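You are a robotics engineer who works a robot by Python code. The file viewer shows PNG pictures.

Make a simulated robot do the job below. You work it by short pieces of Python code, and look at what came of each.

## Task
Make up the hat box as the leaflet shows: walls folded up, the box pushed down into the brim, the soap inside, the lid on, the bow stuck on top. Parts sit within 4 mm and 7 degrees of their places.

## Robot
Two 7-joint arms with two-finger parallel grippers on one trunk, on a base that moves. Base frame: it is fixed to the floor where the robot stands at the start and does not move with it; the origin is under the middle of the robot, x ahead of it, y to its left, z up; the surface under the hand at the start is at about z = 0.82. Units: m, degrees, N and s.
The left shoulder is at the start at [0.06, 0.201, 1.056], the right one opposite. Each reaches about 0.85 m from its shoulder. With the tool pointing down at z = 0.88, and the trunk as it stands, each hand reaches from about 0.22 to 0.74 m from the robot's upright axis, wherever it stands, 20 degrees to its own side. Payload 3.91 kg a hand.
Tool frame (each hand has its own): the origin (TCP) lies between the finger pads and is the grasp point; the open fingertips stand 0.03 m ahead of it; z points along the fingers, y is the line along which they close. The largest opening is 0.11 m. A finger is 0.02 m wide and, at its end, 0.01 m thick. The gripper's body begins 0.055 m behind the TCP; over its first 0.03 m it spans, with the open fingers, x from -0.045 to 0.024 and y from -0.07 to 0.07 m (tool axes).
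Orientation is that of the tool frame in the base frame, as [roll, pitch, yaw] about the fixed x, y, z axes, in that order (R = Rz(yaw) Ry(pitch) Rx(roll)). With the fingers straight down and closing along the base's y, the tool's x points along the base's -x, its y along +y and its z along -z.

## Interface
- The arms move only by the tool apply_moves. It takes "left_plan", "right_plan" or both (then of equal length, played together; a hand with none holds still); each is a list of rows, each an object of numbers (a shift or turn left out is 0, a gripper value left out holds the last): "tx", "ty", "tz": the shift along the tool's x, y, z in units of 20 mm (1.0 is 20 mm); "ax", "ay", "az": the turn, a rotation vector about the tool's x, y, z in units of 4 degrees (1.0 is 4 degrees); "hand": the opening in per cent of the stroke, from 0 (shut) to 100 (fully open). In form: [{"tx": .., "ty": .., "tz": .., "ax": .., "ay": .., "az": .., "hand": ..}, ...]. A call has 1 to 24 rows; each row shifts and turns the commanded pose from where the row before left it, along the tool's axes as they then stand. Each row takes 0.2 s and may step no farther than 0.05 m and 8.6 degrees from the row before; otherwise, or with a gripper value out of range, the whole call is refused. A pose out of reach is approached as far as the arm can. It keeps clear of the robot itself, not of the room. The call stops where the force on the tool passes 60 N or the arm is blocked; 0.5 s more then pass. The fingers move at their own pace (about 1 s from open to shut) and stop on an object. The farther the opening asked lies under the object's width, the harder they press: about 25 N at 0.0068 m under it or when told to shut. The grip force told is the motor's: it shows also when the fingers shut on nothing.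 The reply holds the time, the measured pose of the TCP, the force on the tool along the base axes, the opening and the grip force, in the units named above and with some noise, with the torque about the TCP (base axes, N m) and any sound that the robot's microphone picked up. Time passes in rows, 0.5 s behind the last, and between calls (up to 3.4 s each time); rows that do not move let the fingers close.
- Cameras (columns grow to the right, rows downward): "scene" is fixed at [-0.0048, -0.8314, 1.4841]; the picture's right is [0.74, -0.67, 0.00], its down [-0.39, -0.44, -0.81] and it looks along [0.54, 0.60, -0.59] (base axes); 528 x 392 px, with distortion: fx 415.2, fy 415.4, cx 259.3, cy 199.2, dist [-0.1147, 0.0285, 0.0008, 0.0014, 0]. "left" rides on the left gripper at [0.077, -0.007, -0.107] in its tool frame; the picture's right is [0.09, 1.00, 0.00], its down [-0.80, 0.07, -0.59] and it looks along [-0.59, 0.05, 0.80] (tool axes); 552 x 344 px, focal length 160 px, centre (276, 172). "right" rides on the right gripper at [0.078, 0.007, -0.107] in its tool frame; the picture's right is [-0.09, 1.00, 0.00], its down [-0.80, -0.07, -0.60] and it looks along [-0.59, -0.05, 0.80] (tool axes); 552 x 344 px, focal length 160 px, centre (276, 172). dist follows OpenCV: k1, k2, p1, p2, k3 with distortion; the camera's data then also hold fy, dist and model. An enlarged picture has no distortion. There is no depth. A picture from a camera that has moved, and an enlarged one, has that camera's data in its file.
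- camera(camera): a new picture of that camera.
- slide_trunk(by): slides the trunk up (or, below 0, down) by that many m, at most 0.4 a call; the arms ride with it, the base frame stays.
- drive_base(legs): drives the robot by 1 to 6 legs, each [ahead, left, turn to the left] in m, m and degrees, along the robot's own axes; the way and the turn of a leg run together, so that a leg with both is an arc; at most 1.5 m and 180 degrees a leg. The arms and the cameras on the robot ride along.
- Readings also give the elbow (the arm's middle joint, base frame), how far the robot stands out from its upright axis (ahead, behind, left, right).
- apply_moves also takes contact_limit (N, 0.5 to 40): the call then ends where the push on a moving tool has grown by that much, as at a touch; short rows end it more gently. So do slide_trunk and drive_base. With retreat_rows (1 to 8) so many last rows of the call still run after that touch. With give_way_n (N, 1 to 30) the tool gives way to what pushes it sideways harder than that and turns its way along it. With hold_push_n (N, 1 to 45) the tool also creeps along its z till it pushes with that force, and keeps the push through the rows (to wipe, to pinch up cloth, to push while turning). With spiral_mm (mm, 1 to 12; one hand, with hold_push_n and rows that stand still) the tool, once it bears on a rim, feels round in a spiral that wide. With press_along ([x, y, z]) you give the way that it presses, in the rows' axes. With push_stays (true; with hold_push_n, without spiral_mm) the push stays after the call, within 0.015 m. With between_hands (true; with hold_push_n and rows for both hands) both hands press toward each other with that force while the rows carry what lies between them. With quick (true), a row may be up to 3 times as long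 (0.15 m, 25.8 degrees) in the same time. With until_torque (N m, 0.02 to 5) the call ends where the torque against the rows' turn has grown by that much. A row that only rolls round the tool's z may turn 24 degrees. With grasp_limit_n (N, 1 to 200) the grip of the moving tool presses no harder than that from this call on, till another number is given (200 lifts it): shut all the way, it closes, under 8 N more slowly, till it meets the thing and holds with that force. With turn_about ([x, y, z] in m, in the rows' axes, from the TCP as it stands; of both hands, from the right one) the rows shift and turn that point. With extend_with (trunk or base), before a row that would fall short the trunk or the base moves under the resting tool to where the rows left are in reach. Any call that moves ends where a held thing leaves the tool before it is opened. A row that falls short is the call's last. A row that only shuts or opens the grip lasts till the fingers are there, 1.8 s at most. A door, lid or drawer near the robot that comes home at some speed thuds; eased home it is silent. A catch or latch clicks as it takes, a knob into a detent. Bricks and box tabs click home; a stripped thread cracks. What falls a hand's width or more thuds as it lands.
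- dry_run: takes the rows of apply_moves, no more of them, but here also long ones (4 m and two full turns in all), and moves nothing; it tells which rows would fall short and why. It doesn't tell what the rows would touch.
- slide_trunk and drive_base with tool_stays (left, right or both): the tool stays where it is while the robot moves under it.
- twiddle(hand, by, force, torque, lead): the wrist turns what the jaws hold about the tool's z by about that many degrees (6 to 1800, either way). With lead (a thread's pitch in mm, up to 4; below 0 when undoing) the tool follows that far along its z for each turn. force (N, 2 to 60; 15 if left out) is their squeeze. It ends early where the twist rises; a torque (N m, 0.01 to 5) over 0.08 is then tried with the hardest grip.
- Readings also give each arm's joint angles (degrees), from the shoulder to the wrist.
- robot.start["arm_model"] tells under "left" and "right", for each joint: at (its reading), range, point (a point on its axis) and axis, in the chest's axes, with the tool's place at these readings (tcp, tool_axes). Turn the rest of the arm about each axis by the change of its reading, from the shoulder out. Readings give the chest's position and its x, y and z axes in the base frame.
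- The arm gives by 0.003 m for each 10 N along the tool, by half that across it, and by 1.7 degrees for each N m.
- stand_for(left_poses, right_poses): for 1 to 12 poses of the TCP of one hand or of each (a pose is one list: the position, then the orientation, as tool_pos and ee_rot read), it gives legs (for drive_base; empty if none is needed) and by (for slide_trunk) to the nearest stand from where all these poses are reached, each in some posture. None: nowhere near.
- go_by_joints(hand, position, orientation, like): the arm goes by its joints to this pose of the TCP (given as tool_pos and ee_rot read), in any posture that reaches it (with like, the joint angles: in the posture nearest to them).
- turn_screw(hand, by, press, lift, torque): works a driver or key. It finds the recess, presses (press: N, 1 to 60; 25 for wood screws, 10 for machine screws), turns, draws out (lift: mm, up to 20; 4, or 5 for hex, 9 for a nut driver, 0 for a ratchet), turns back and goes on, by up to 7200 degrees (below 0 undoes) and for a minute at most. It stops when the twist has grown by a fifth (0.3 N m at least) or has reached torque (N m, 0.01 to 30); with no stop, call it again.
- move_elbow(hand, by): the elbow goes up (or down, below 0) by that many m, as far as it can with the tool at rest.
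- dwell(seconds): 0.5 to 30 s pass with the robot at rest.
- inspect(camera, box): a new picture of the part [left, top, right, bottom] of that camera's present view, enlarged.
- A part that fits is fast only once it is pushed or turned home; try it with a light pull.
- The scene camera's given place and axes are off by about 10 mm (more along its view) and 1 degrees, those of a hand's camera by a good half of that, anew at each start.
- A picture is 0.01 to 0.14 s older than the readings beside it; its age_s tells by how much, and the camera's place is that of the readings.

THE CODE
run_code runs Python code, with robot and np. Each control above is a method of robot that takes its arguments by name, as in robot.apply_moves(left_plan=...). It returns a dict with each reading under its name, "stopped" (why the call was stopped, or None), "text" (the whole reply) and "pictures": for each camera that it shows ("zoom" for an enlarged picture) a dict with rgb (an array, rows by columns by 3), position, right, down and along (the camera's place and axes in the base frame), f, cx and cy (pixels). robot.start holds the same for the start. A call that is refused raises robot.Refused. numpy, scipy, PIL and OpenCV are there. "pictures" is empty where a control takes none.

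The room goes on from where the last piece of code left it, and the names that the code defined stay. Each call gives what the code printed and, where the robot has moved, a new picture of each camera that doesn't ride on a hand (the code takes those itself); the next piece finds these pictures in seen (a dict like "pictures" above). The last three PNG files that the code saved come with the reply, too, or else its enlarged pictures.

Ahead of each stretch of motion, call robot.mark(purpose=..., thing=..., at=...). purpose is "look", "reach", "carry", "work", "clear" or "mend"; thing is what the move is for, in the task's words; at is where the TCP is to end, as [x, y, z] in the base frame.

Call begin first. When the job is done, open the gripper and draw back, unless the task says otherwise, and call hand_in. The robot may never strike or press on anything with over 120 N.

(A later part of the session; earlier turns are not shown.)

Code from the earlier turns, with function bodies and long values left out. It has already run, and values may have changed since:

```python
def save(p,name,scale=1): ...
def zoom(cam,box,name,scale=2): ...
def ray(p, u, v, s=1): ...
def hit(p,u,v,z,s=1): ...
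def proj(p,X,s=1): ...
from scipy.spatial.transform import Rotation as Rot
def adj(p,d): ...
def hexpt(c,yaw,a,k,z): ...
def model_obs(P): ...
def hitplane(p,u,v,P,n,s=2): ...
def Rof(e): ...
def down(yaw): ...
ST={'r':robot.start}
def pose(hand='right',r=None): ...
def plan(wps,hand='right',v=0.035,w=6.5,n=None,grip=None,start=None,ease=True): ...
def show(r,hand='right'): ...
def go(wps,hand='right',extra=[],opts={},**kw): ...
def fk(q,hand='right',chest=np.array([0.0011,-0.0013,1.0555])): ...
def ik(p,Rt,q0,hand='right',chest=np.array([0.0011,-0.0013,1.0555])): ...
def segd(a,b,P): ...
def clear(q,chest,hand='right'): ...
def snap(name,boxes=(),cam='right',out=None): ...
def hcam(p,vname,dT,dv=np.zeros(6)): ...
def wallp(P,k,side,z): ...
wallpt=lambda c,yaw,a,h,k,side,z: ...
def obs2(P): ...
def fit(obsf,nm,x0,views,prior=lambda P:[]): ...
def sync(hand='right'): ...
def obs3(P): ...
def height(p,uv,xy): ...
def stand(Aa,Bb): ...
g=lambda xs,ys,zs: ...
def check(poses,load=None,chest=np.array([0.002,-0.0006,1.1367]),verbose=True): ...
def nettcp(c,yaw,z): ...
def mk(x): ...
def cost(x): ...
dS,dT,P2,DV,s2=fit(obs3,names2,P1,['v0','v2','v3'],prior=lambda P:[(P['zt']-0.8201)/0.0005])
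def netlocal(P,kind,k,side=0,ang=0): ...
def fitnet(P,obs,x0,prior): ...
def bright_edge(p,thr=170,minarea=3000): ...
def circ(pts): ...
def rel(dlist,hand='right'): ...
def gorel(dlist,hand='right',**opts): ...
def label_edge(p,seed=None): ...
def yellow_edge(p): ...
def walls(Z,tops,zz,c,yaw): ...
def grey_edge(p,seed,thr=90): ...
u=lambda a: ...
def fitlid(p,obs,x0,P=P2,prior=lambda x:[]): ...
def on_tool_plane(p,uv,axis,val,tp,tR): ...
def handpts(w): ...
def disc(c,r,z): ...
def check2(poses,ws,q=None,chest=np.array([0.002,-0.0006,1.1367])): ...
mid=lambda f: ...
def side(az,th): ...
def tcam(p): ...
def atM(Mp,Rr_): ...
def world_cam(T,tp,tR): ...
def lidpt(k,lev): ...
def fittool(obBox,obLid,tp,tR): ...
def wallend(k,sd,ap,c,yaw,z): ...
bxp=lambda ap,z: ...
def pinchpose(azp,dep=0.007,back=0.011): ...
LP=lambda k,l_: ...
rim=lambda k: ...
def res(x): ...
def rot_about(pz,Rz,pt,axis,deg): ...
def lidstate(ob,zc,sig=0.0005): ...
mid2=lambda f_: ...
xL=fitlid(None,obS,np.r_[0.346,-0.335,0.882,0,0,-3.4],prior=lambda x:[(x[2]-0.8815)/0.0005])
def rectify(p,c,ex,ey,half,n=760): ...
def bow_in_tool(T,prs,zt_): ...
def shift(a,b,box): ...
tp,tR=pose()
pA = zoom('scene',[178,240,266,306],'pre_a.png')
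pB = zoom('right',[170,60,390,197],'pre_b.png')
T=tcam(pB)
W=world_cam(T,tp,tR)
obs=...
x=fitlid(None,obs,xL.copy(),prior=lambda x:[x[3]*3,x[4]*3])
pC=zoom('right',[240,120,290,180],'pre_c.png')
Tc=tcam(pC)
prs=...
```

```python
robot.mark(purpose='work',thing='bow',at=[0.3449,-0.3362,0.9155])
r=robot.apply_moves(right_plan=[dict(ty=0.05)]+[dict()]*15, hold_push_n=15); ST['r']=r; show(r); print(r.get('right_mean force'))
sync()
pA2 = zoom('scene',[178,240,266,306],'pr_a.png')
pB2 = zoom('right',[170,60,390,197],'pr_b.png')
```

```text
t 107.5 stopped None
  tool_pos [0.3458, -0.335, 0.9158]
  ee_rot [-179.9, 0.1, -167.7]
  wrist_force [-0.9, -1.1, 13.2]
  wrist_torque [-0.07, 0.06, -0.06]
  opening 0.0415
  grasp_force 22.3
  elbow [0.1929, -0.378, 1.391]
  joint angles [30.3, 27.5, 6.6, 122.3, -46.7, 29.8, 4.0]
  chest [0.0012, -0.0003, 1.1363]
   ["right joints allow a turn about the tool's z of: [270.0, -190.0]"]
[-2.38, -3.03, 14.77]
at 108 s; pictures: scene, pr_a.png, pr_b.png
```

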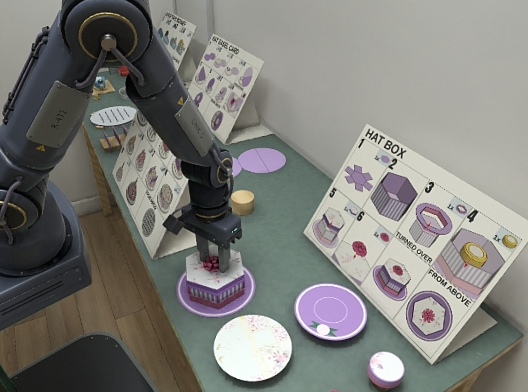

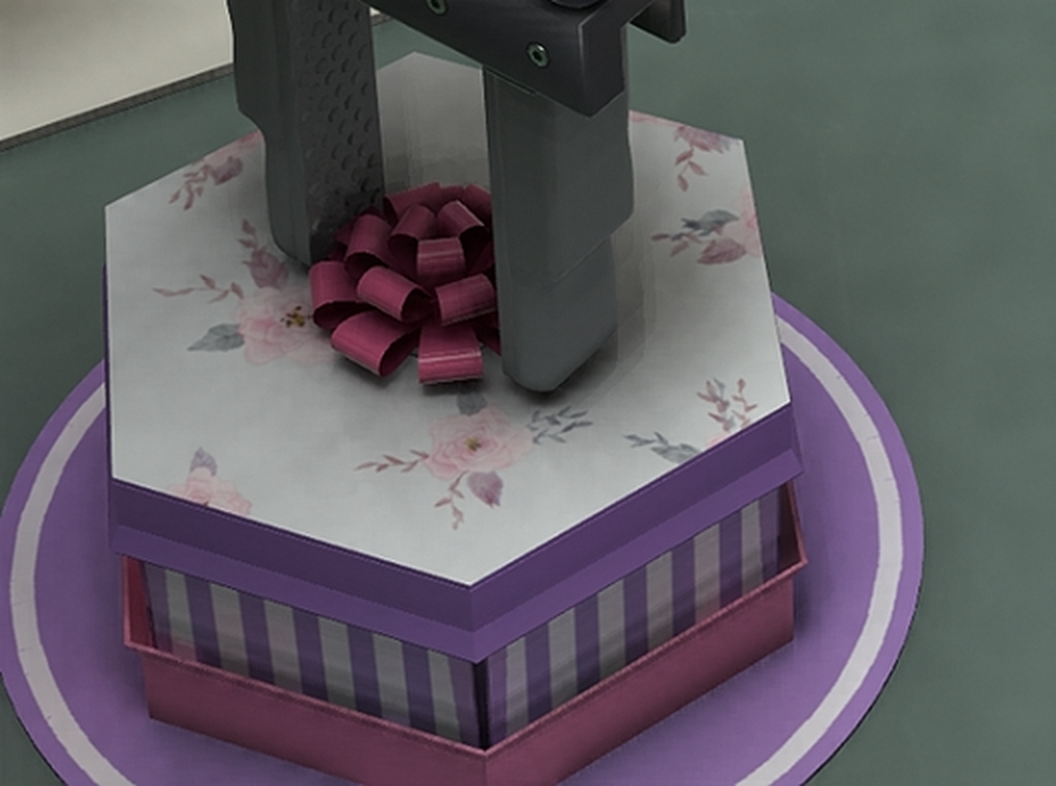

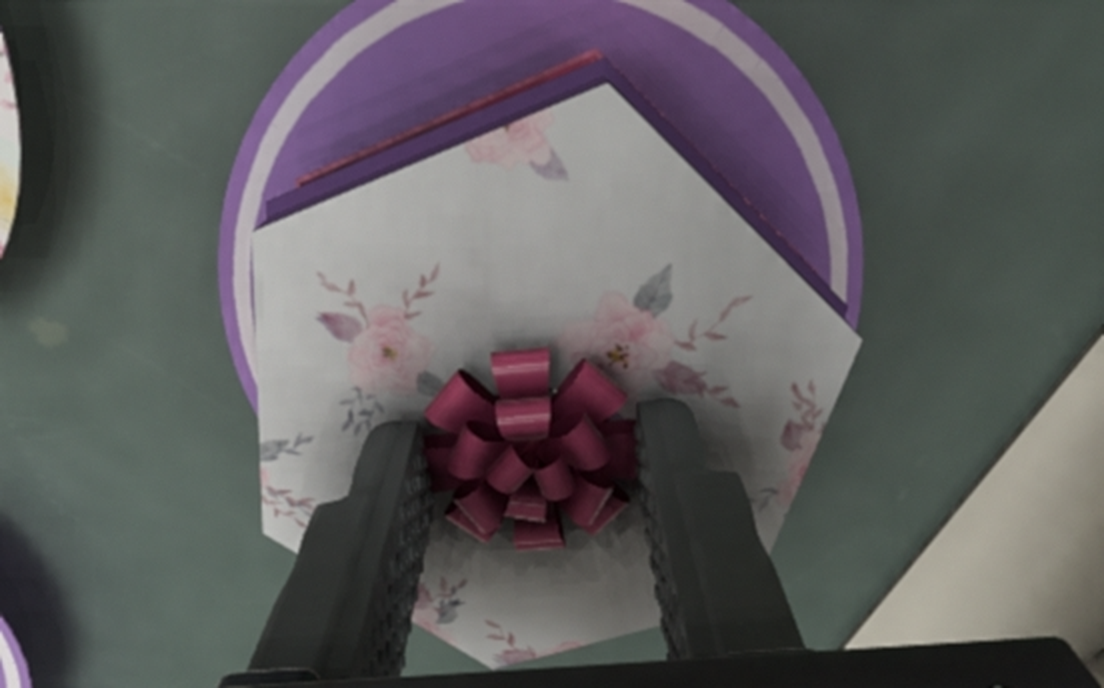

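```python
r=robot.camera(camera='scene'); print(r['text'][:1200])
```

```text
taken
at 108 s; pictures: none, as the robot has not moved
```

```python
robot.mark(purpose='work',thing='bow',at=[0.3458,-0.335,0.918])
r=robot.apply_moves(right_plan=[dict(tz=-0.075),dict(tz=-0.075)]); ST['r']=r; show(r)
pA3 = zoom('scene',[178,240,266,306],'pl_a.png')
pB3 = zoom('right',[170,60,390,197],'pl_b.png')
for nm,b in (('lid',(70,190,200,260)),('bow',(165,100,240,190)),('finger',(245,20,340,120)),('brim',(400,200,460,340)),('collar',(80,320,380,385))):
    print(nm, shift(pA2,pA3,b), shift(pA,pA3,b))
```

```text
t 108.1 stopped None
  tool_pos [0.3459, -0.3349, 0.9159]
  ee_rot [-179.8, 0.2, -167.7]
  wrist_force [0.5, -0.4, 3.5]
  wrist_torque [-0.06, -0.02, -0.01]
  opening 0.0415
  grasp_force 22.4
  elbow [0.1929, -0.378, 1.391]
  joint angles [30.1, 27.4, 6.4, 122.4, -46.8, 29.7, 4.2]
  chest [0.0017, -0.0005, 1.1362]
   ["right joints allow a turn about the tool's z of: [270.0, -190.0]"]
lid [ 0.14 -0.11] [-1.05 -1.8 ]
bow [ 0.04 -0.2 ] [-1.01 -1.55]
finger [-0.13 -0.31] [-1.9 -1.5]
brim [-0.   -0.13] [-0.64 -1.14]
collar [ 0.03 -0.15] [-0.05 -1.29]
at 108 s; pictures: scene, pl_a.png, pl_b.png
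```

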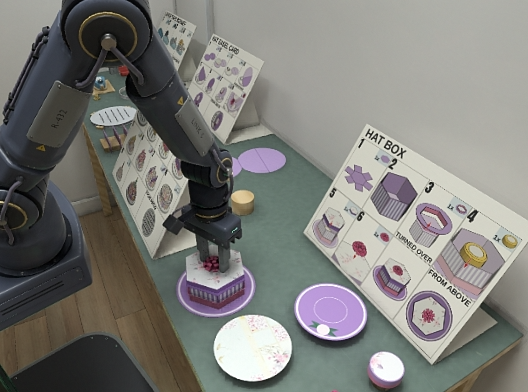

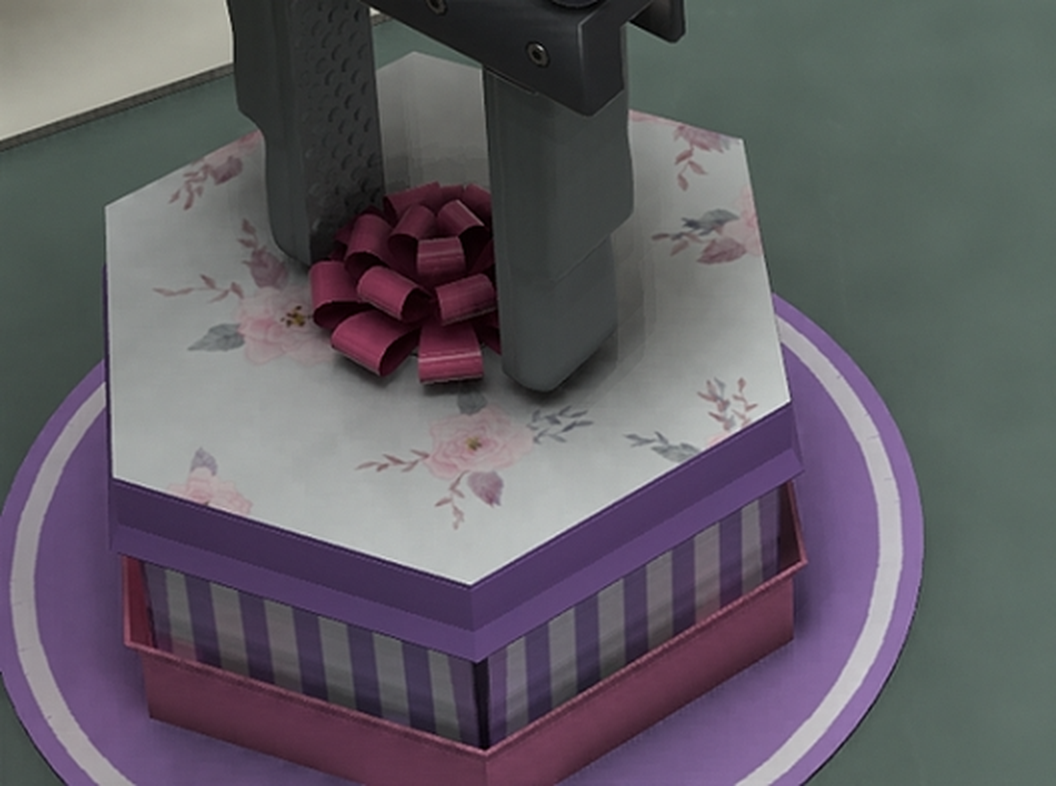

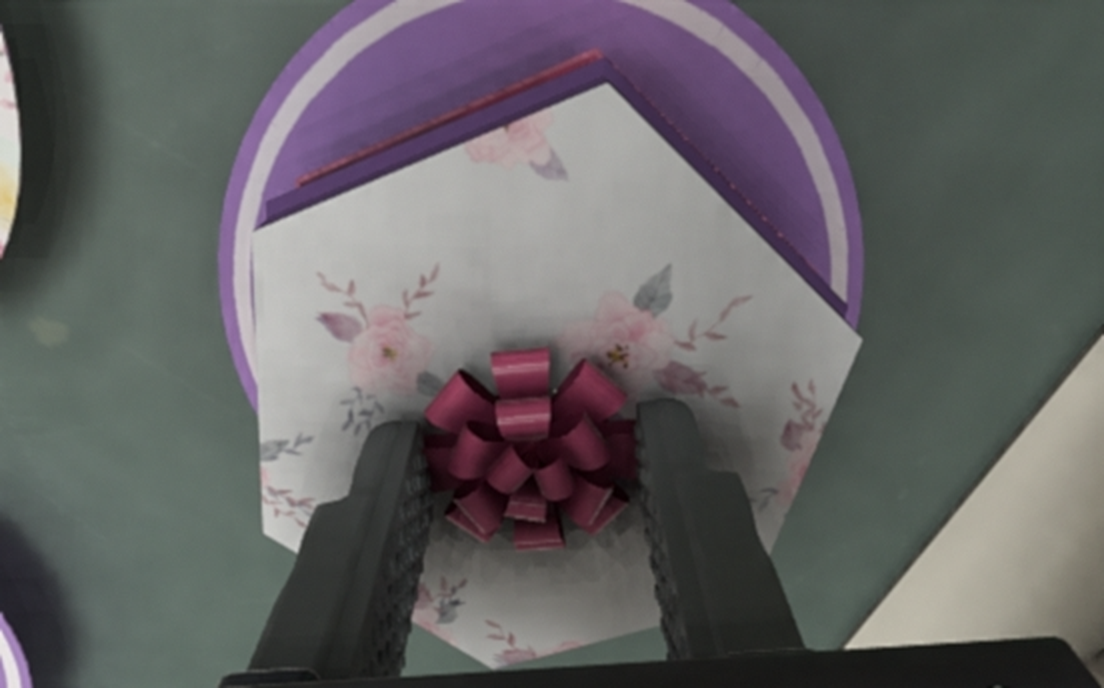

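```python
r=robot.apply_moves(right_plan=[dict(tz=-0.075),dict(tz=-0.075)]); ST['r']=r; show(r)
pA4 = zoom('scene',[178,240,266,306],'pl_a.png')
pB4 = zoom('right',[170,60,390,197],'pl_b.png')
for nm,b in (('lid',(70,190,200,260)),('lid2',(320,60,380,130)),('bow',(165,100,240,190)),('finger',(245,20,340,120)),('brim',(410,240,460,340)),('wall',(85,305,230,345)),('collar',(80,340,380,392))):
    print(nm, shift(pA3,pA4,b))
print('hand cam lid', shift(pB3,pB4,(150,120,240,200)), 'bow', shift(pB3,pB4,(220,175,310,270)))
```

```text
t 108.7 stopped None
  tool_pos [0.3455, -0.336, 0.9163]
  ee_rot [180.0, 0.1, -167.7]
  wrist_force [0.2, 0.2, 0.2]
  wrist_torque [-0.02, -0.01, -0.03]
  opening 0.0415
  grasp_force 22.1
  elbow [0.1939, -0.3781, 1.3903]
  joint angles [30.2, 27.2, 6.5, 122.6, -46.6, 29.8, 4.0]
  chest [0.0011, -0.0012, 1.136]
   ["right joints allow a turn about the tool's z of: [260.0, -190.0]"]
lid [-1.66 -0.52]
lid2 [-2.23 -0.77]
bow [-2.09 -0.71]
finger [-1.84 -0.57]
brim [-0.39 -0.25]
wall [-0.51 -0.25]
collar [-0.48 -0.34]
hand cam lid [-0.05  0.15] bow [0.   0.01]
at 109 s; pictures: scene, pl_a.png, pl_b.png
```

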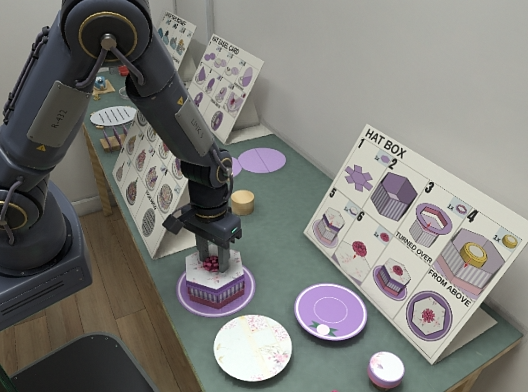

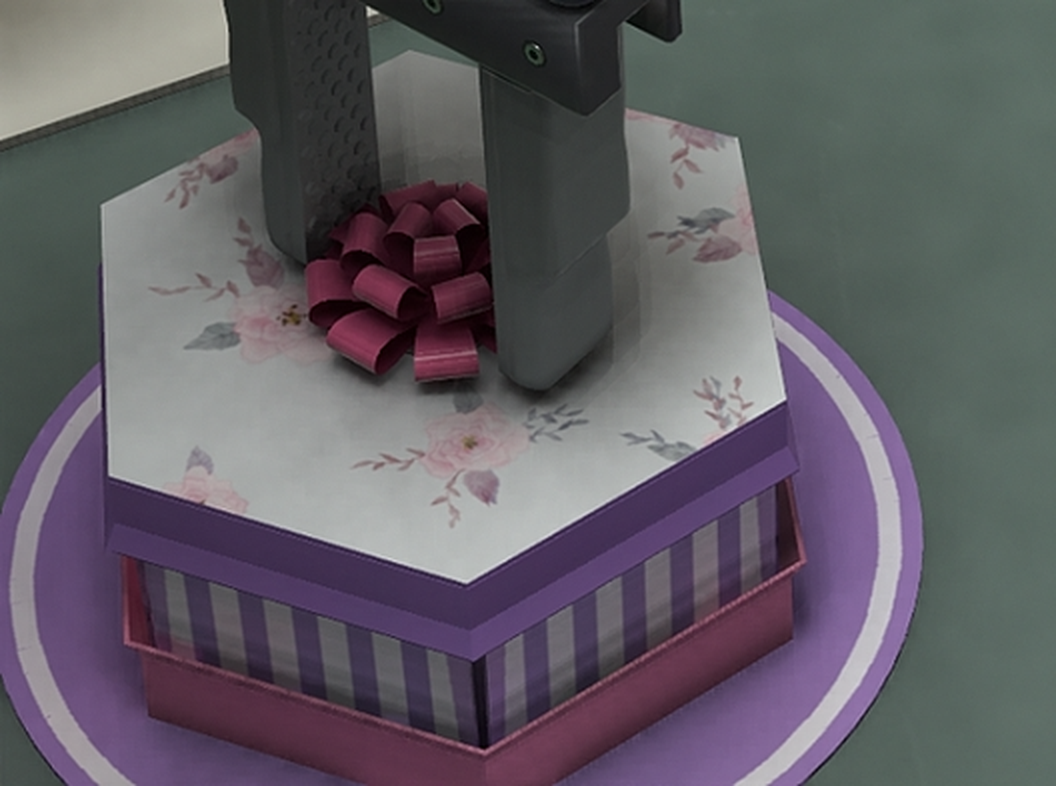

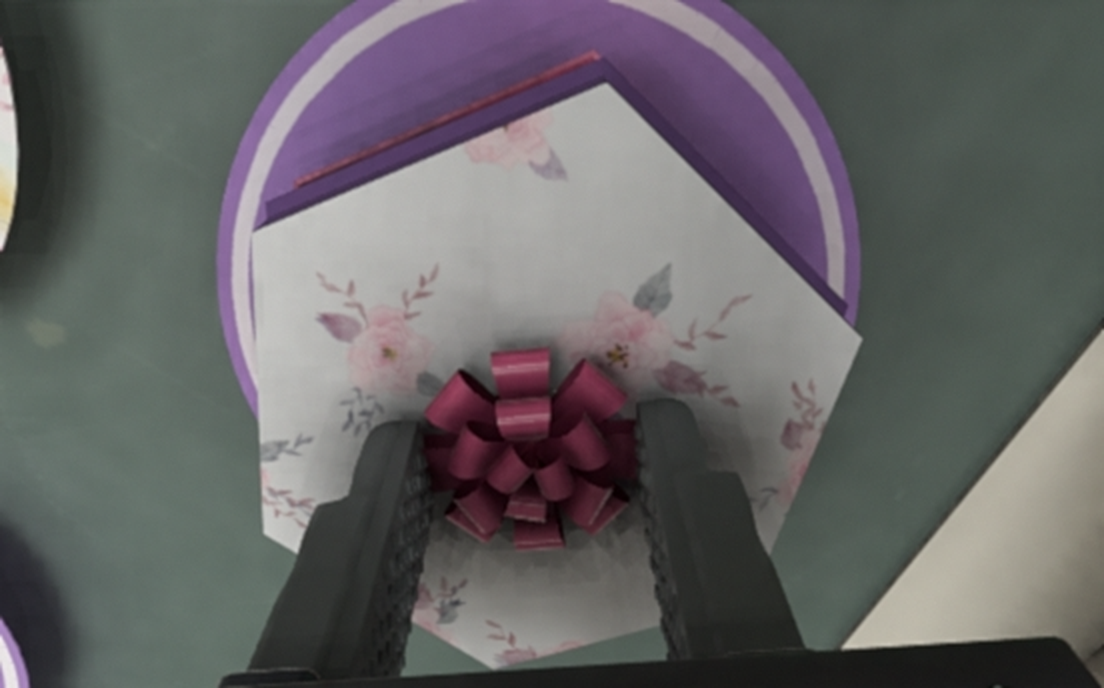

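```python
r=robot.apply_moves(right_plan=[dict(tz=-0.08)]); ST['r']=r; show(r)
pA5 = zoom('scene',[178,240,266,306],'pl_a.png')
pB5 = zoom('right',[170,60,390,197],'pl_b.png')
for nm,b in (('lid',(70,190,200,260)),('lid2',(320,60,380,130)),('bow',(165,100,240,190)),('finger',(245,20,340,120)),('brim',(410,240,460,340)),('wall',(85,305,230,345)),('collar',(80,340,380,392))):
    print(nm, shift(pA4,pA5,b))
print('hand cam lid', shift(pB4,pB5,(150,120,240,200)), 'bow', shift(pB4,pB5,(220,175,310,270)))
```

```text
t 109.2 stopped None
  tool_pos [0.3449, -0.3347, 0.9174]
  ee_rot [180.0, 0.0, -167.8]
  wrist_force [-0.3, 0.4, -0.3]
  wrist_torque [0.01, -0.01, -0.01]
  opening 0.0415
  grasp_force 22.3
  elbow [0.1935, -0.3776, 1.3932]
  joint angles [30.3, 27.0, 6.8, 122.6, -46.3, 30.0, 3.7]
  chest [0.001, -0.0011, 1.1361]
   ["right joints allow a turn about the tool's z of: [260.0, -190.0]"]
lid [-0.84 -4.03]
lid2 [-0.4  -3.65]
bow [-0.67 -3.88]
finger [-0.46 -3.73]
brim [-0.45 -0.08]
wall [-0.58 -0.62]
collar [-0.55 -0.19]
hand cam lid [ 0.03 -0.02] bow [-0.    0.01]
at 109 s; pictures: scene, pl_a.png, pl_b.png
```

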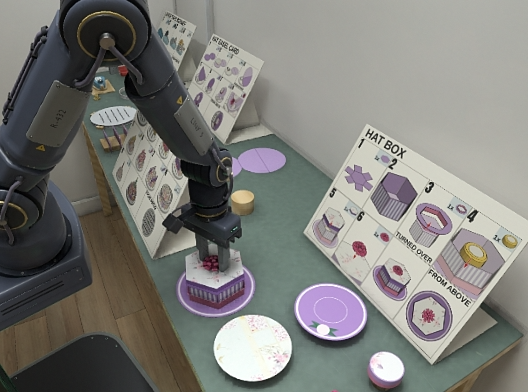

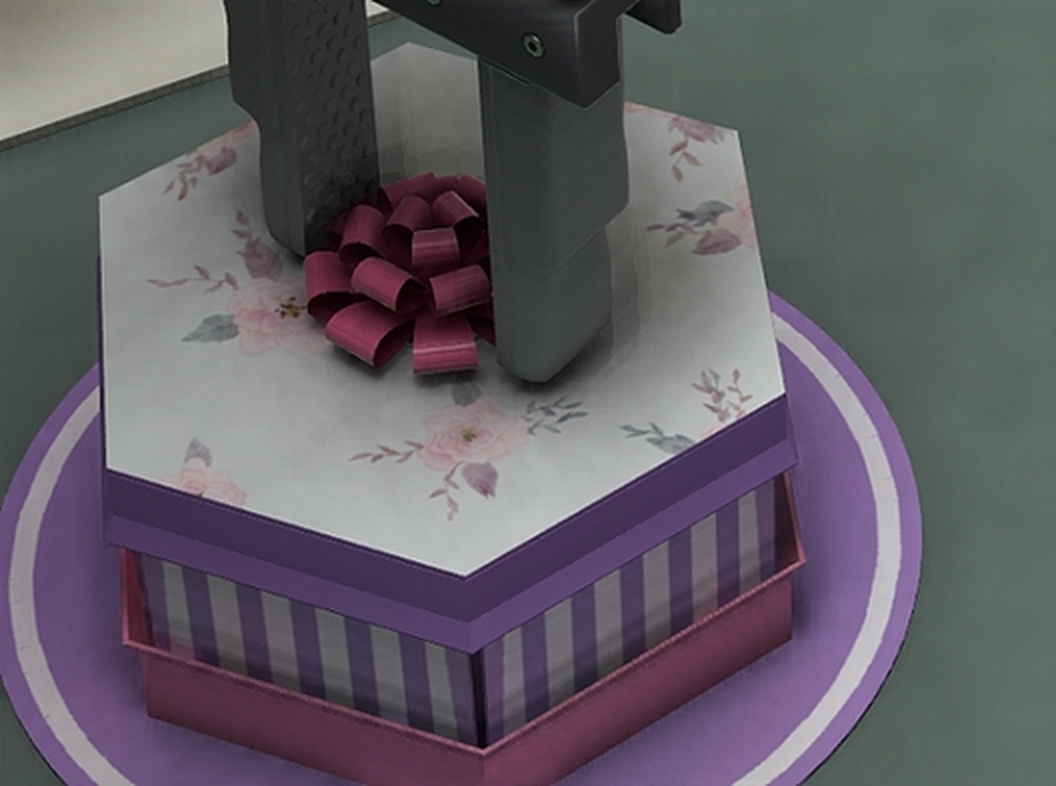

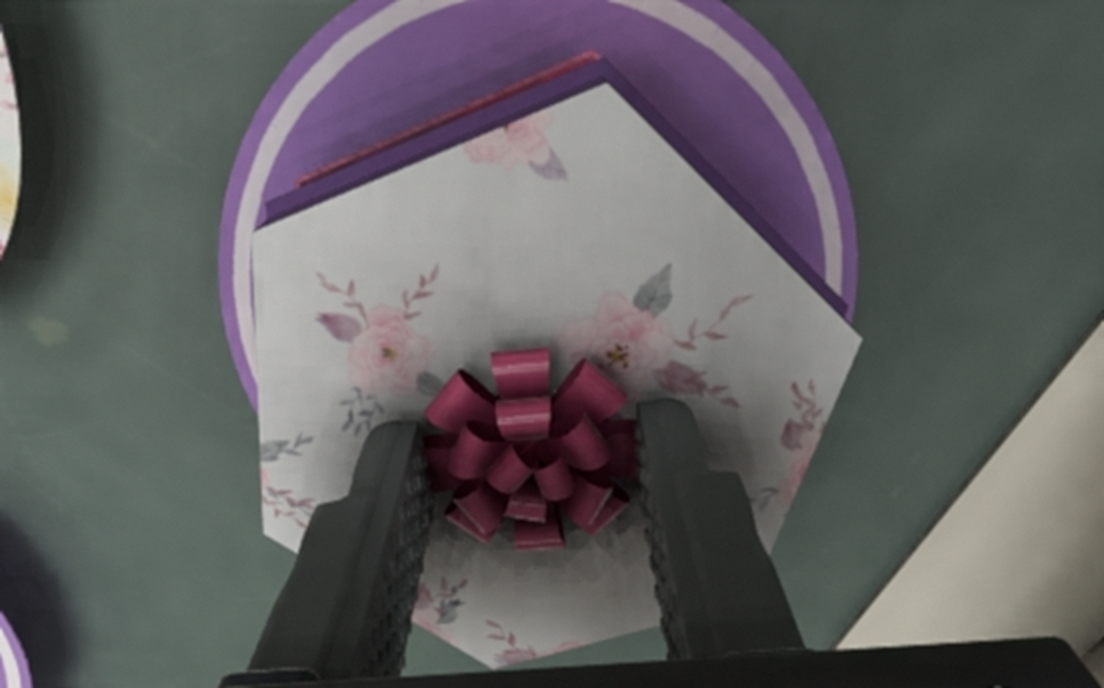

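```python
robot.mark(purpose='work',thing='lid',at=[0.3455,-0.3355,0.9158])
r=robot.apply_moves(right_plan=[dict(tz=0.14),dict(tz=0.14),dict()]); ST['r']=r; show(r)
pA6 = zoom('scene',[178,240,266,306],'pl_a.png')
for nm,b in (('lid',(70,190,200,260)),('lid2',(320,60,380,130)),('bow',(165,100,240,190)),('wall',(85,305,230,345)),('collar',(80,340,380,392))):
    print(nm, shift(pA3,pA6,b))
if r['right_wrist_force'][2]>2 and r['right_tool_pos'][2]<0.9166:
    robot.mark(purpose='clear',thing='bow',at=[0.3455,-0.3355,1.03])
    rows=[dict(tz=-0.08,hand=55),dict(hand=55),dict(tz=-0.05),dict(tz=-0.4),dict(tz=-0.9),dict(tz=-1.4,hand=100),dict(tz=-1.5),dict(tz=-1.1),dict(tz=-0.45)]
    rows.insert(2,dict())
    r=robot.apply_moves(right_plan=rows,grasp_limit_n=200); ST['r']=r; show(r); sync()
    pA7 = zoom('scene',[170,232,274,322],'fin_a.png')
    pB7 = zoom('right',[206,100,346,230],'fin_b.png')
```

```text
t 109.9 stopped None
  tool_pos [0.3445, -0.3347, 0.9153]
  ee_rot [-180.0, 0.0, -167.8]
  wrist_force [-0.5, 0.0, 9.0]
  wrist_torque [0.0, 0.07, 0.01]
  opening 0.0415
  grasp_force 22.3
  elbow [0.1929, -0.3795, 1.3935]
  joint angles [30.0, 27.5, 6.3, 122.5, -46.8, 29.6, 4.2]
  chest [0.001, 0.0002, 1.1363]
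   ["right joints allow a turn about the tool's z of: [270.0, -190.0]"]
lid [-3.33 -0.41]
lid2 [-3.46 -0.6 ]
bow [-3.37 -0.48]
wall [-1.11 -0.32]
collar [-1.19 -0.51]
t 112.4 stopped None
  tool_pos [0.3456, -0.3348, 1.0313]
  ee_rot [179.8, 0.4, -167.7]
  wrist_force [0.5, 0.3, -0.1]
  wrist_torque [-0.01, -0.01, -0.01]
  opening 0.11
  grasp_force 0.1
  elbow [0.1077, -0.3441, 1.4408]
  joint angles [31.8, 9.2, 15.3, 119.6, -28.7, 48.8, -10.6]
  chest [0.0015, -0.0002, 1.136]
   ["right joints allow a turn about the tool's z of: [190.0, -170.0]"]
at 112 s; pictures: scene, pl_a.png, fin_a.png, fin_b.png
```

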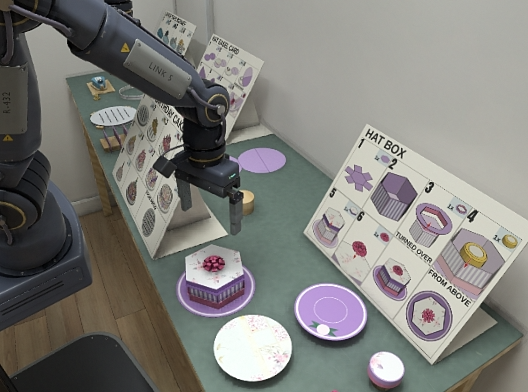

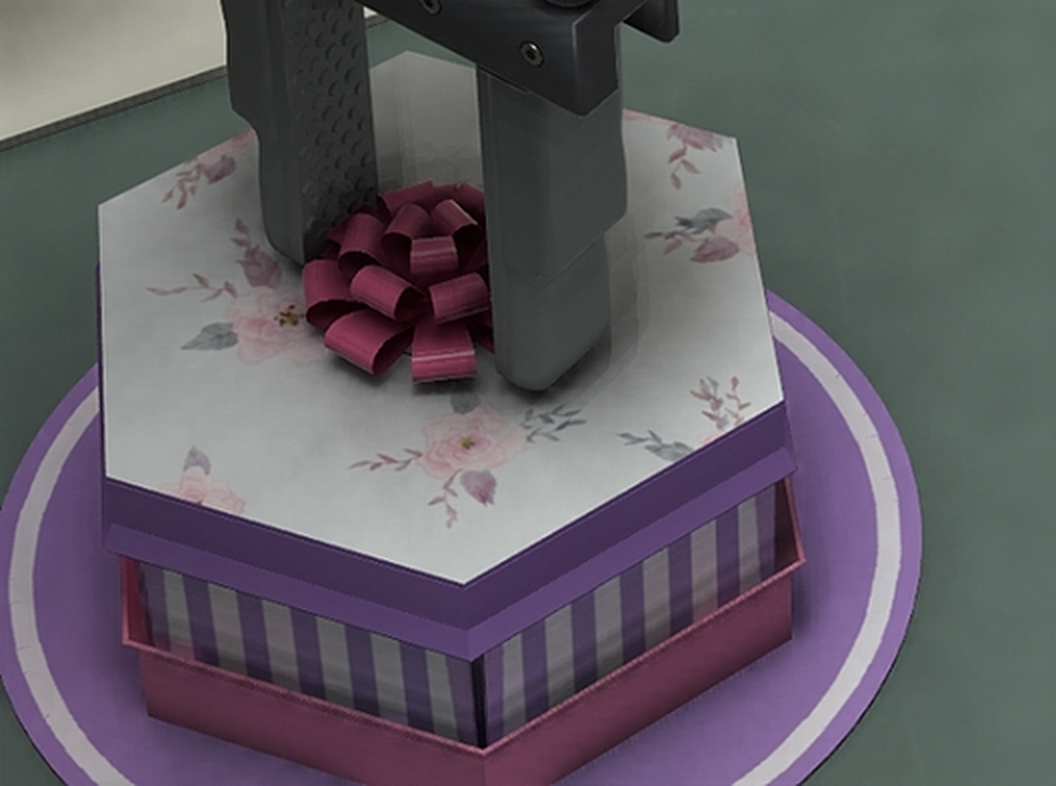

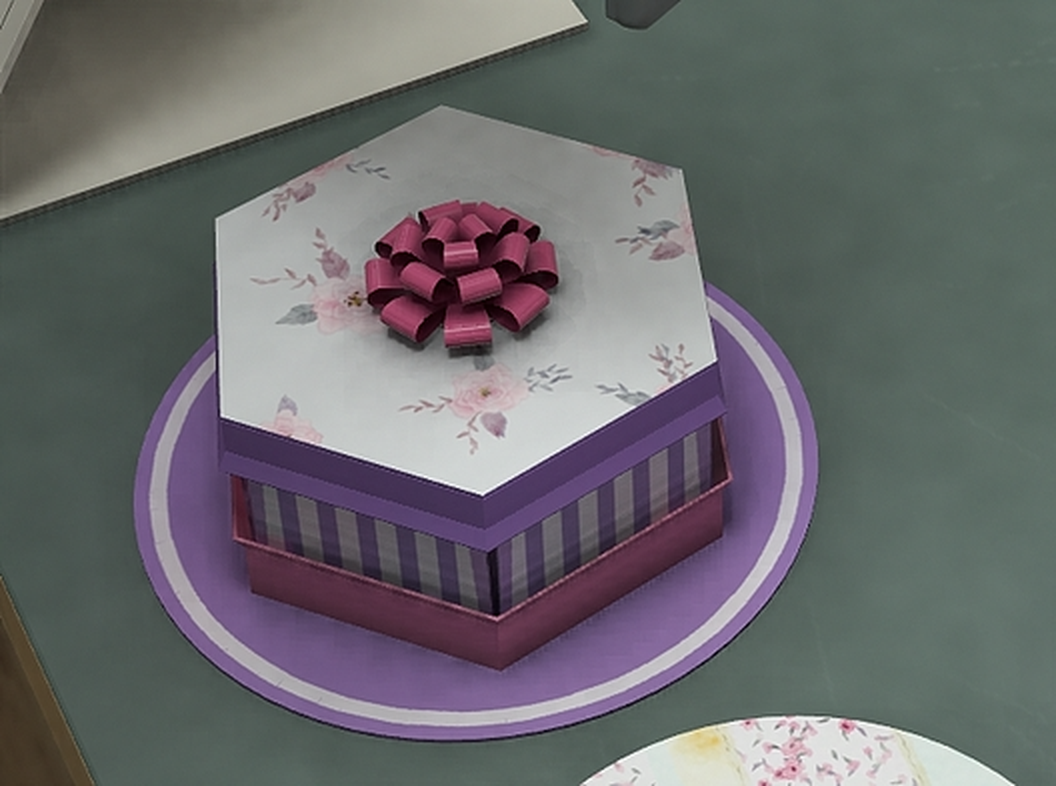

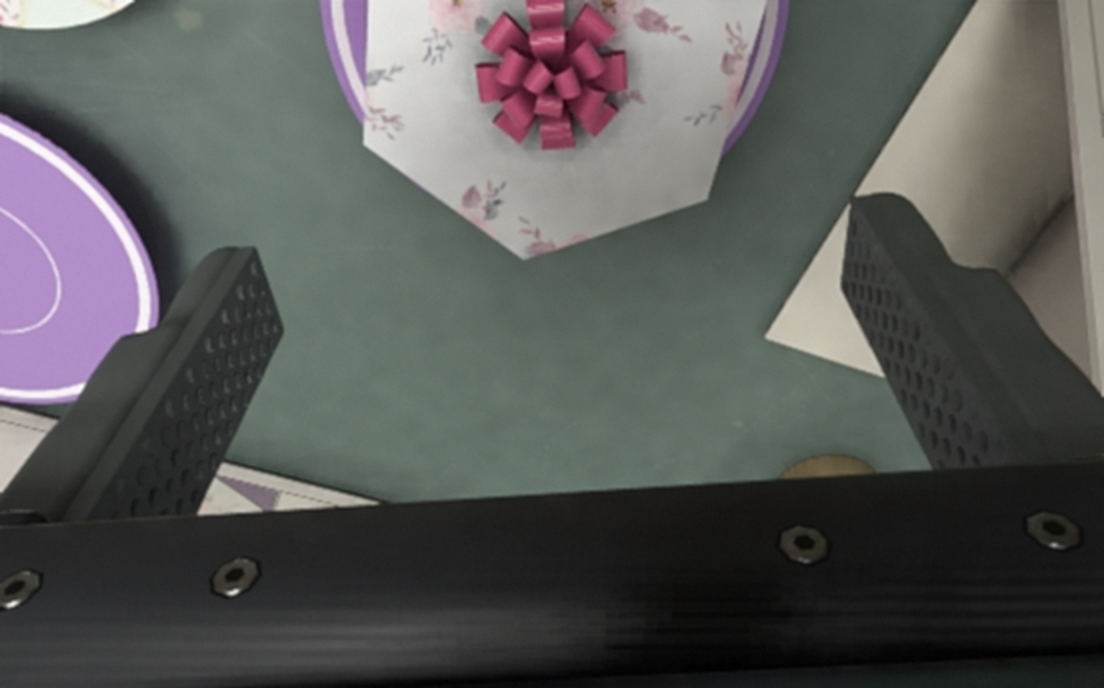

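```python
pL=zoom('scene',[300,115,528,370],'leaf.png')
pH=zoom('right',[216,70,336,170],'fin_h.png')
S=adj(pA7,dS)
obs=[]
cs=[(441,105),(683,169),(717,361),(484,495),(220,416),(216,217)]
# assign corner numbers by nearest projection
Rl=Rot.from_euler('xyz',xL[3:6],degrees=True)
for k in range(6):
    uv=proj(S,xL[:3]+Rl.apply(hexpt((0,0),0,P2['la'],k,0)),2)
    c=min(cs,key=lambda c:np.hypot(*(uv-c))); obs.append((S,k,0,np.array(c,float))); print(k,uv.round(0),c)
xF=fitlid(None,obs,xL.copy(),prior=lambda x:[])
```

```text
0 [691. 174.] (683, 169)
1 [450. 109.] (441, 105)
2 [224. 222.] (216, 217)
3 [230. 421.] (220, 416)
4 [493. 501.] (484, 495)
5 [727. 366.] (717, 361)
[ 0.345  -0.3341  0.8825  0.1711  0.2126 -2.8883] rms 0.58
at 112 s; pictures: leaf.png, fin_h.png
```

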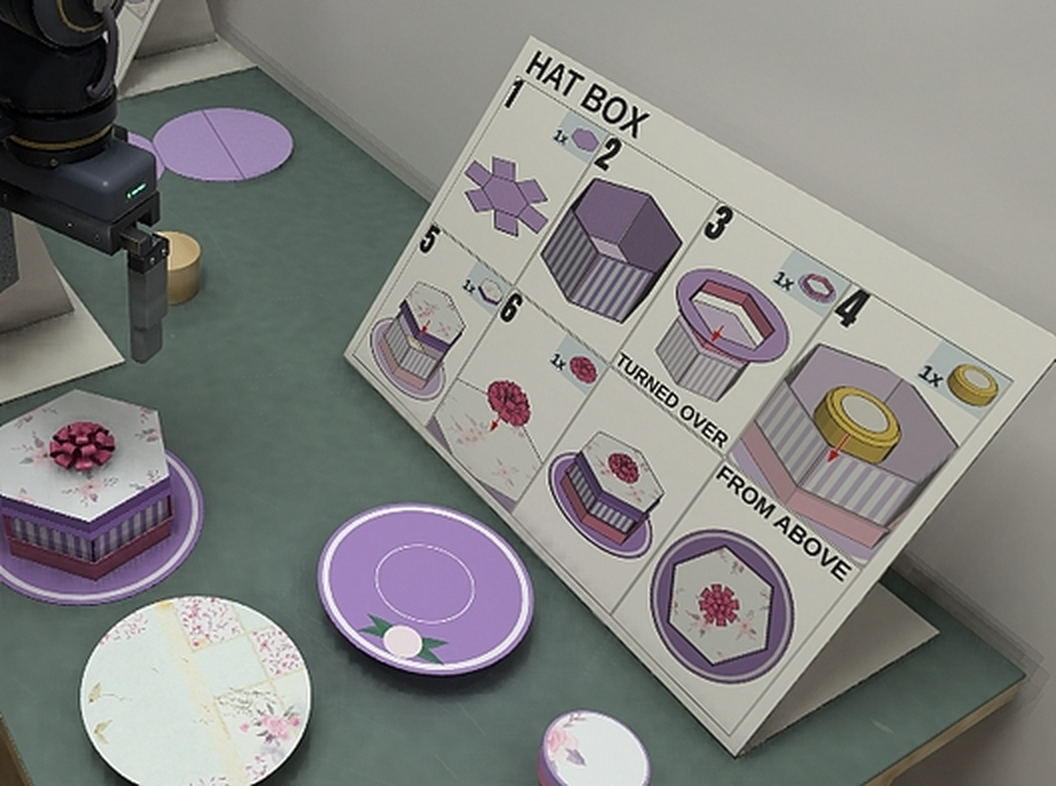

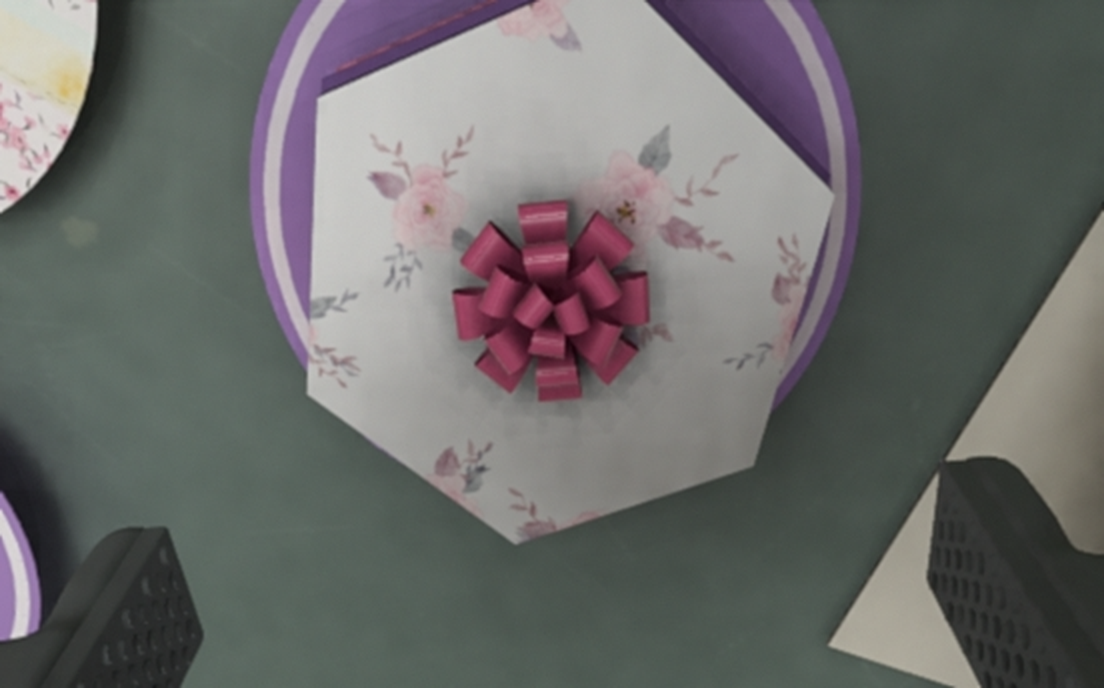

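Request:
hand_in()

```text
Handed in.
```

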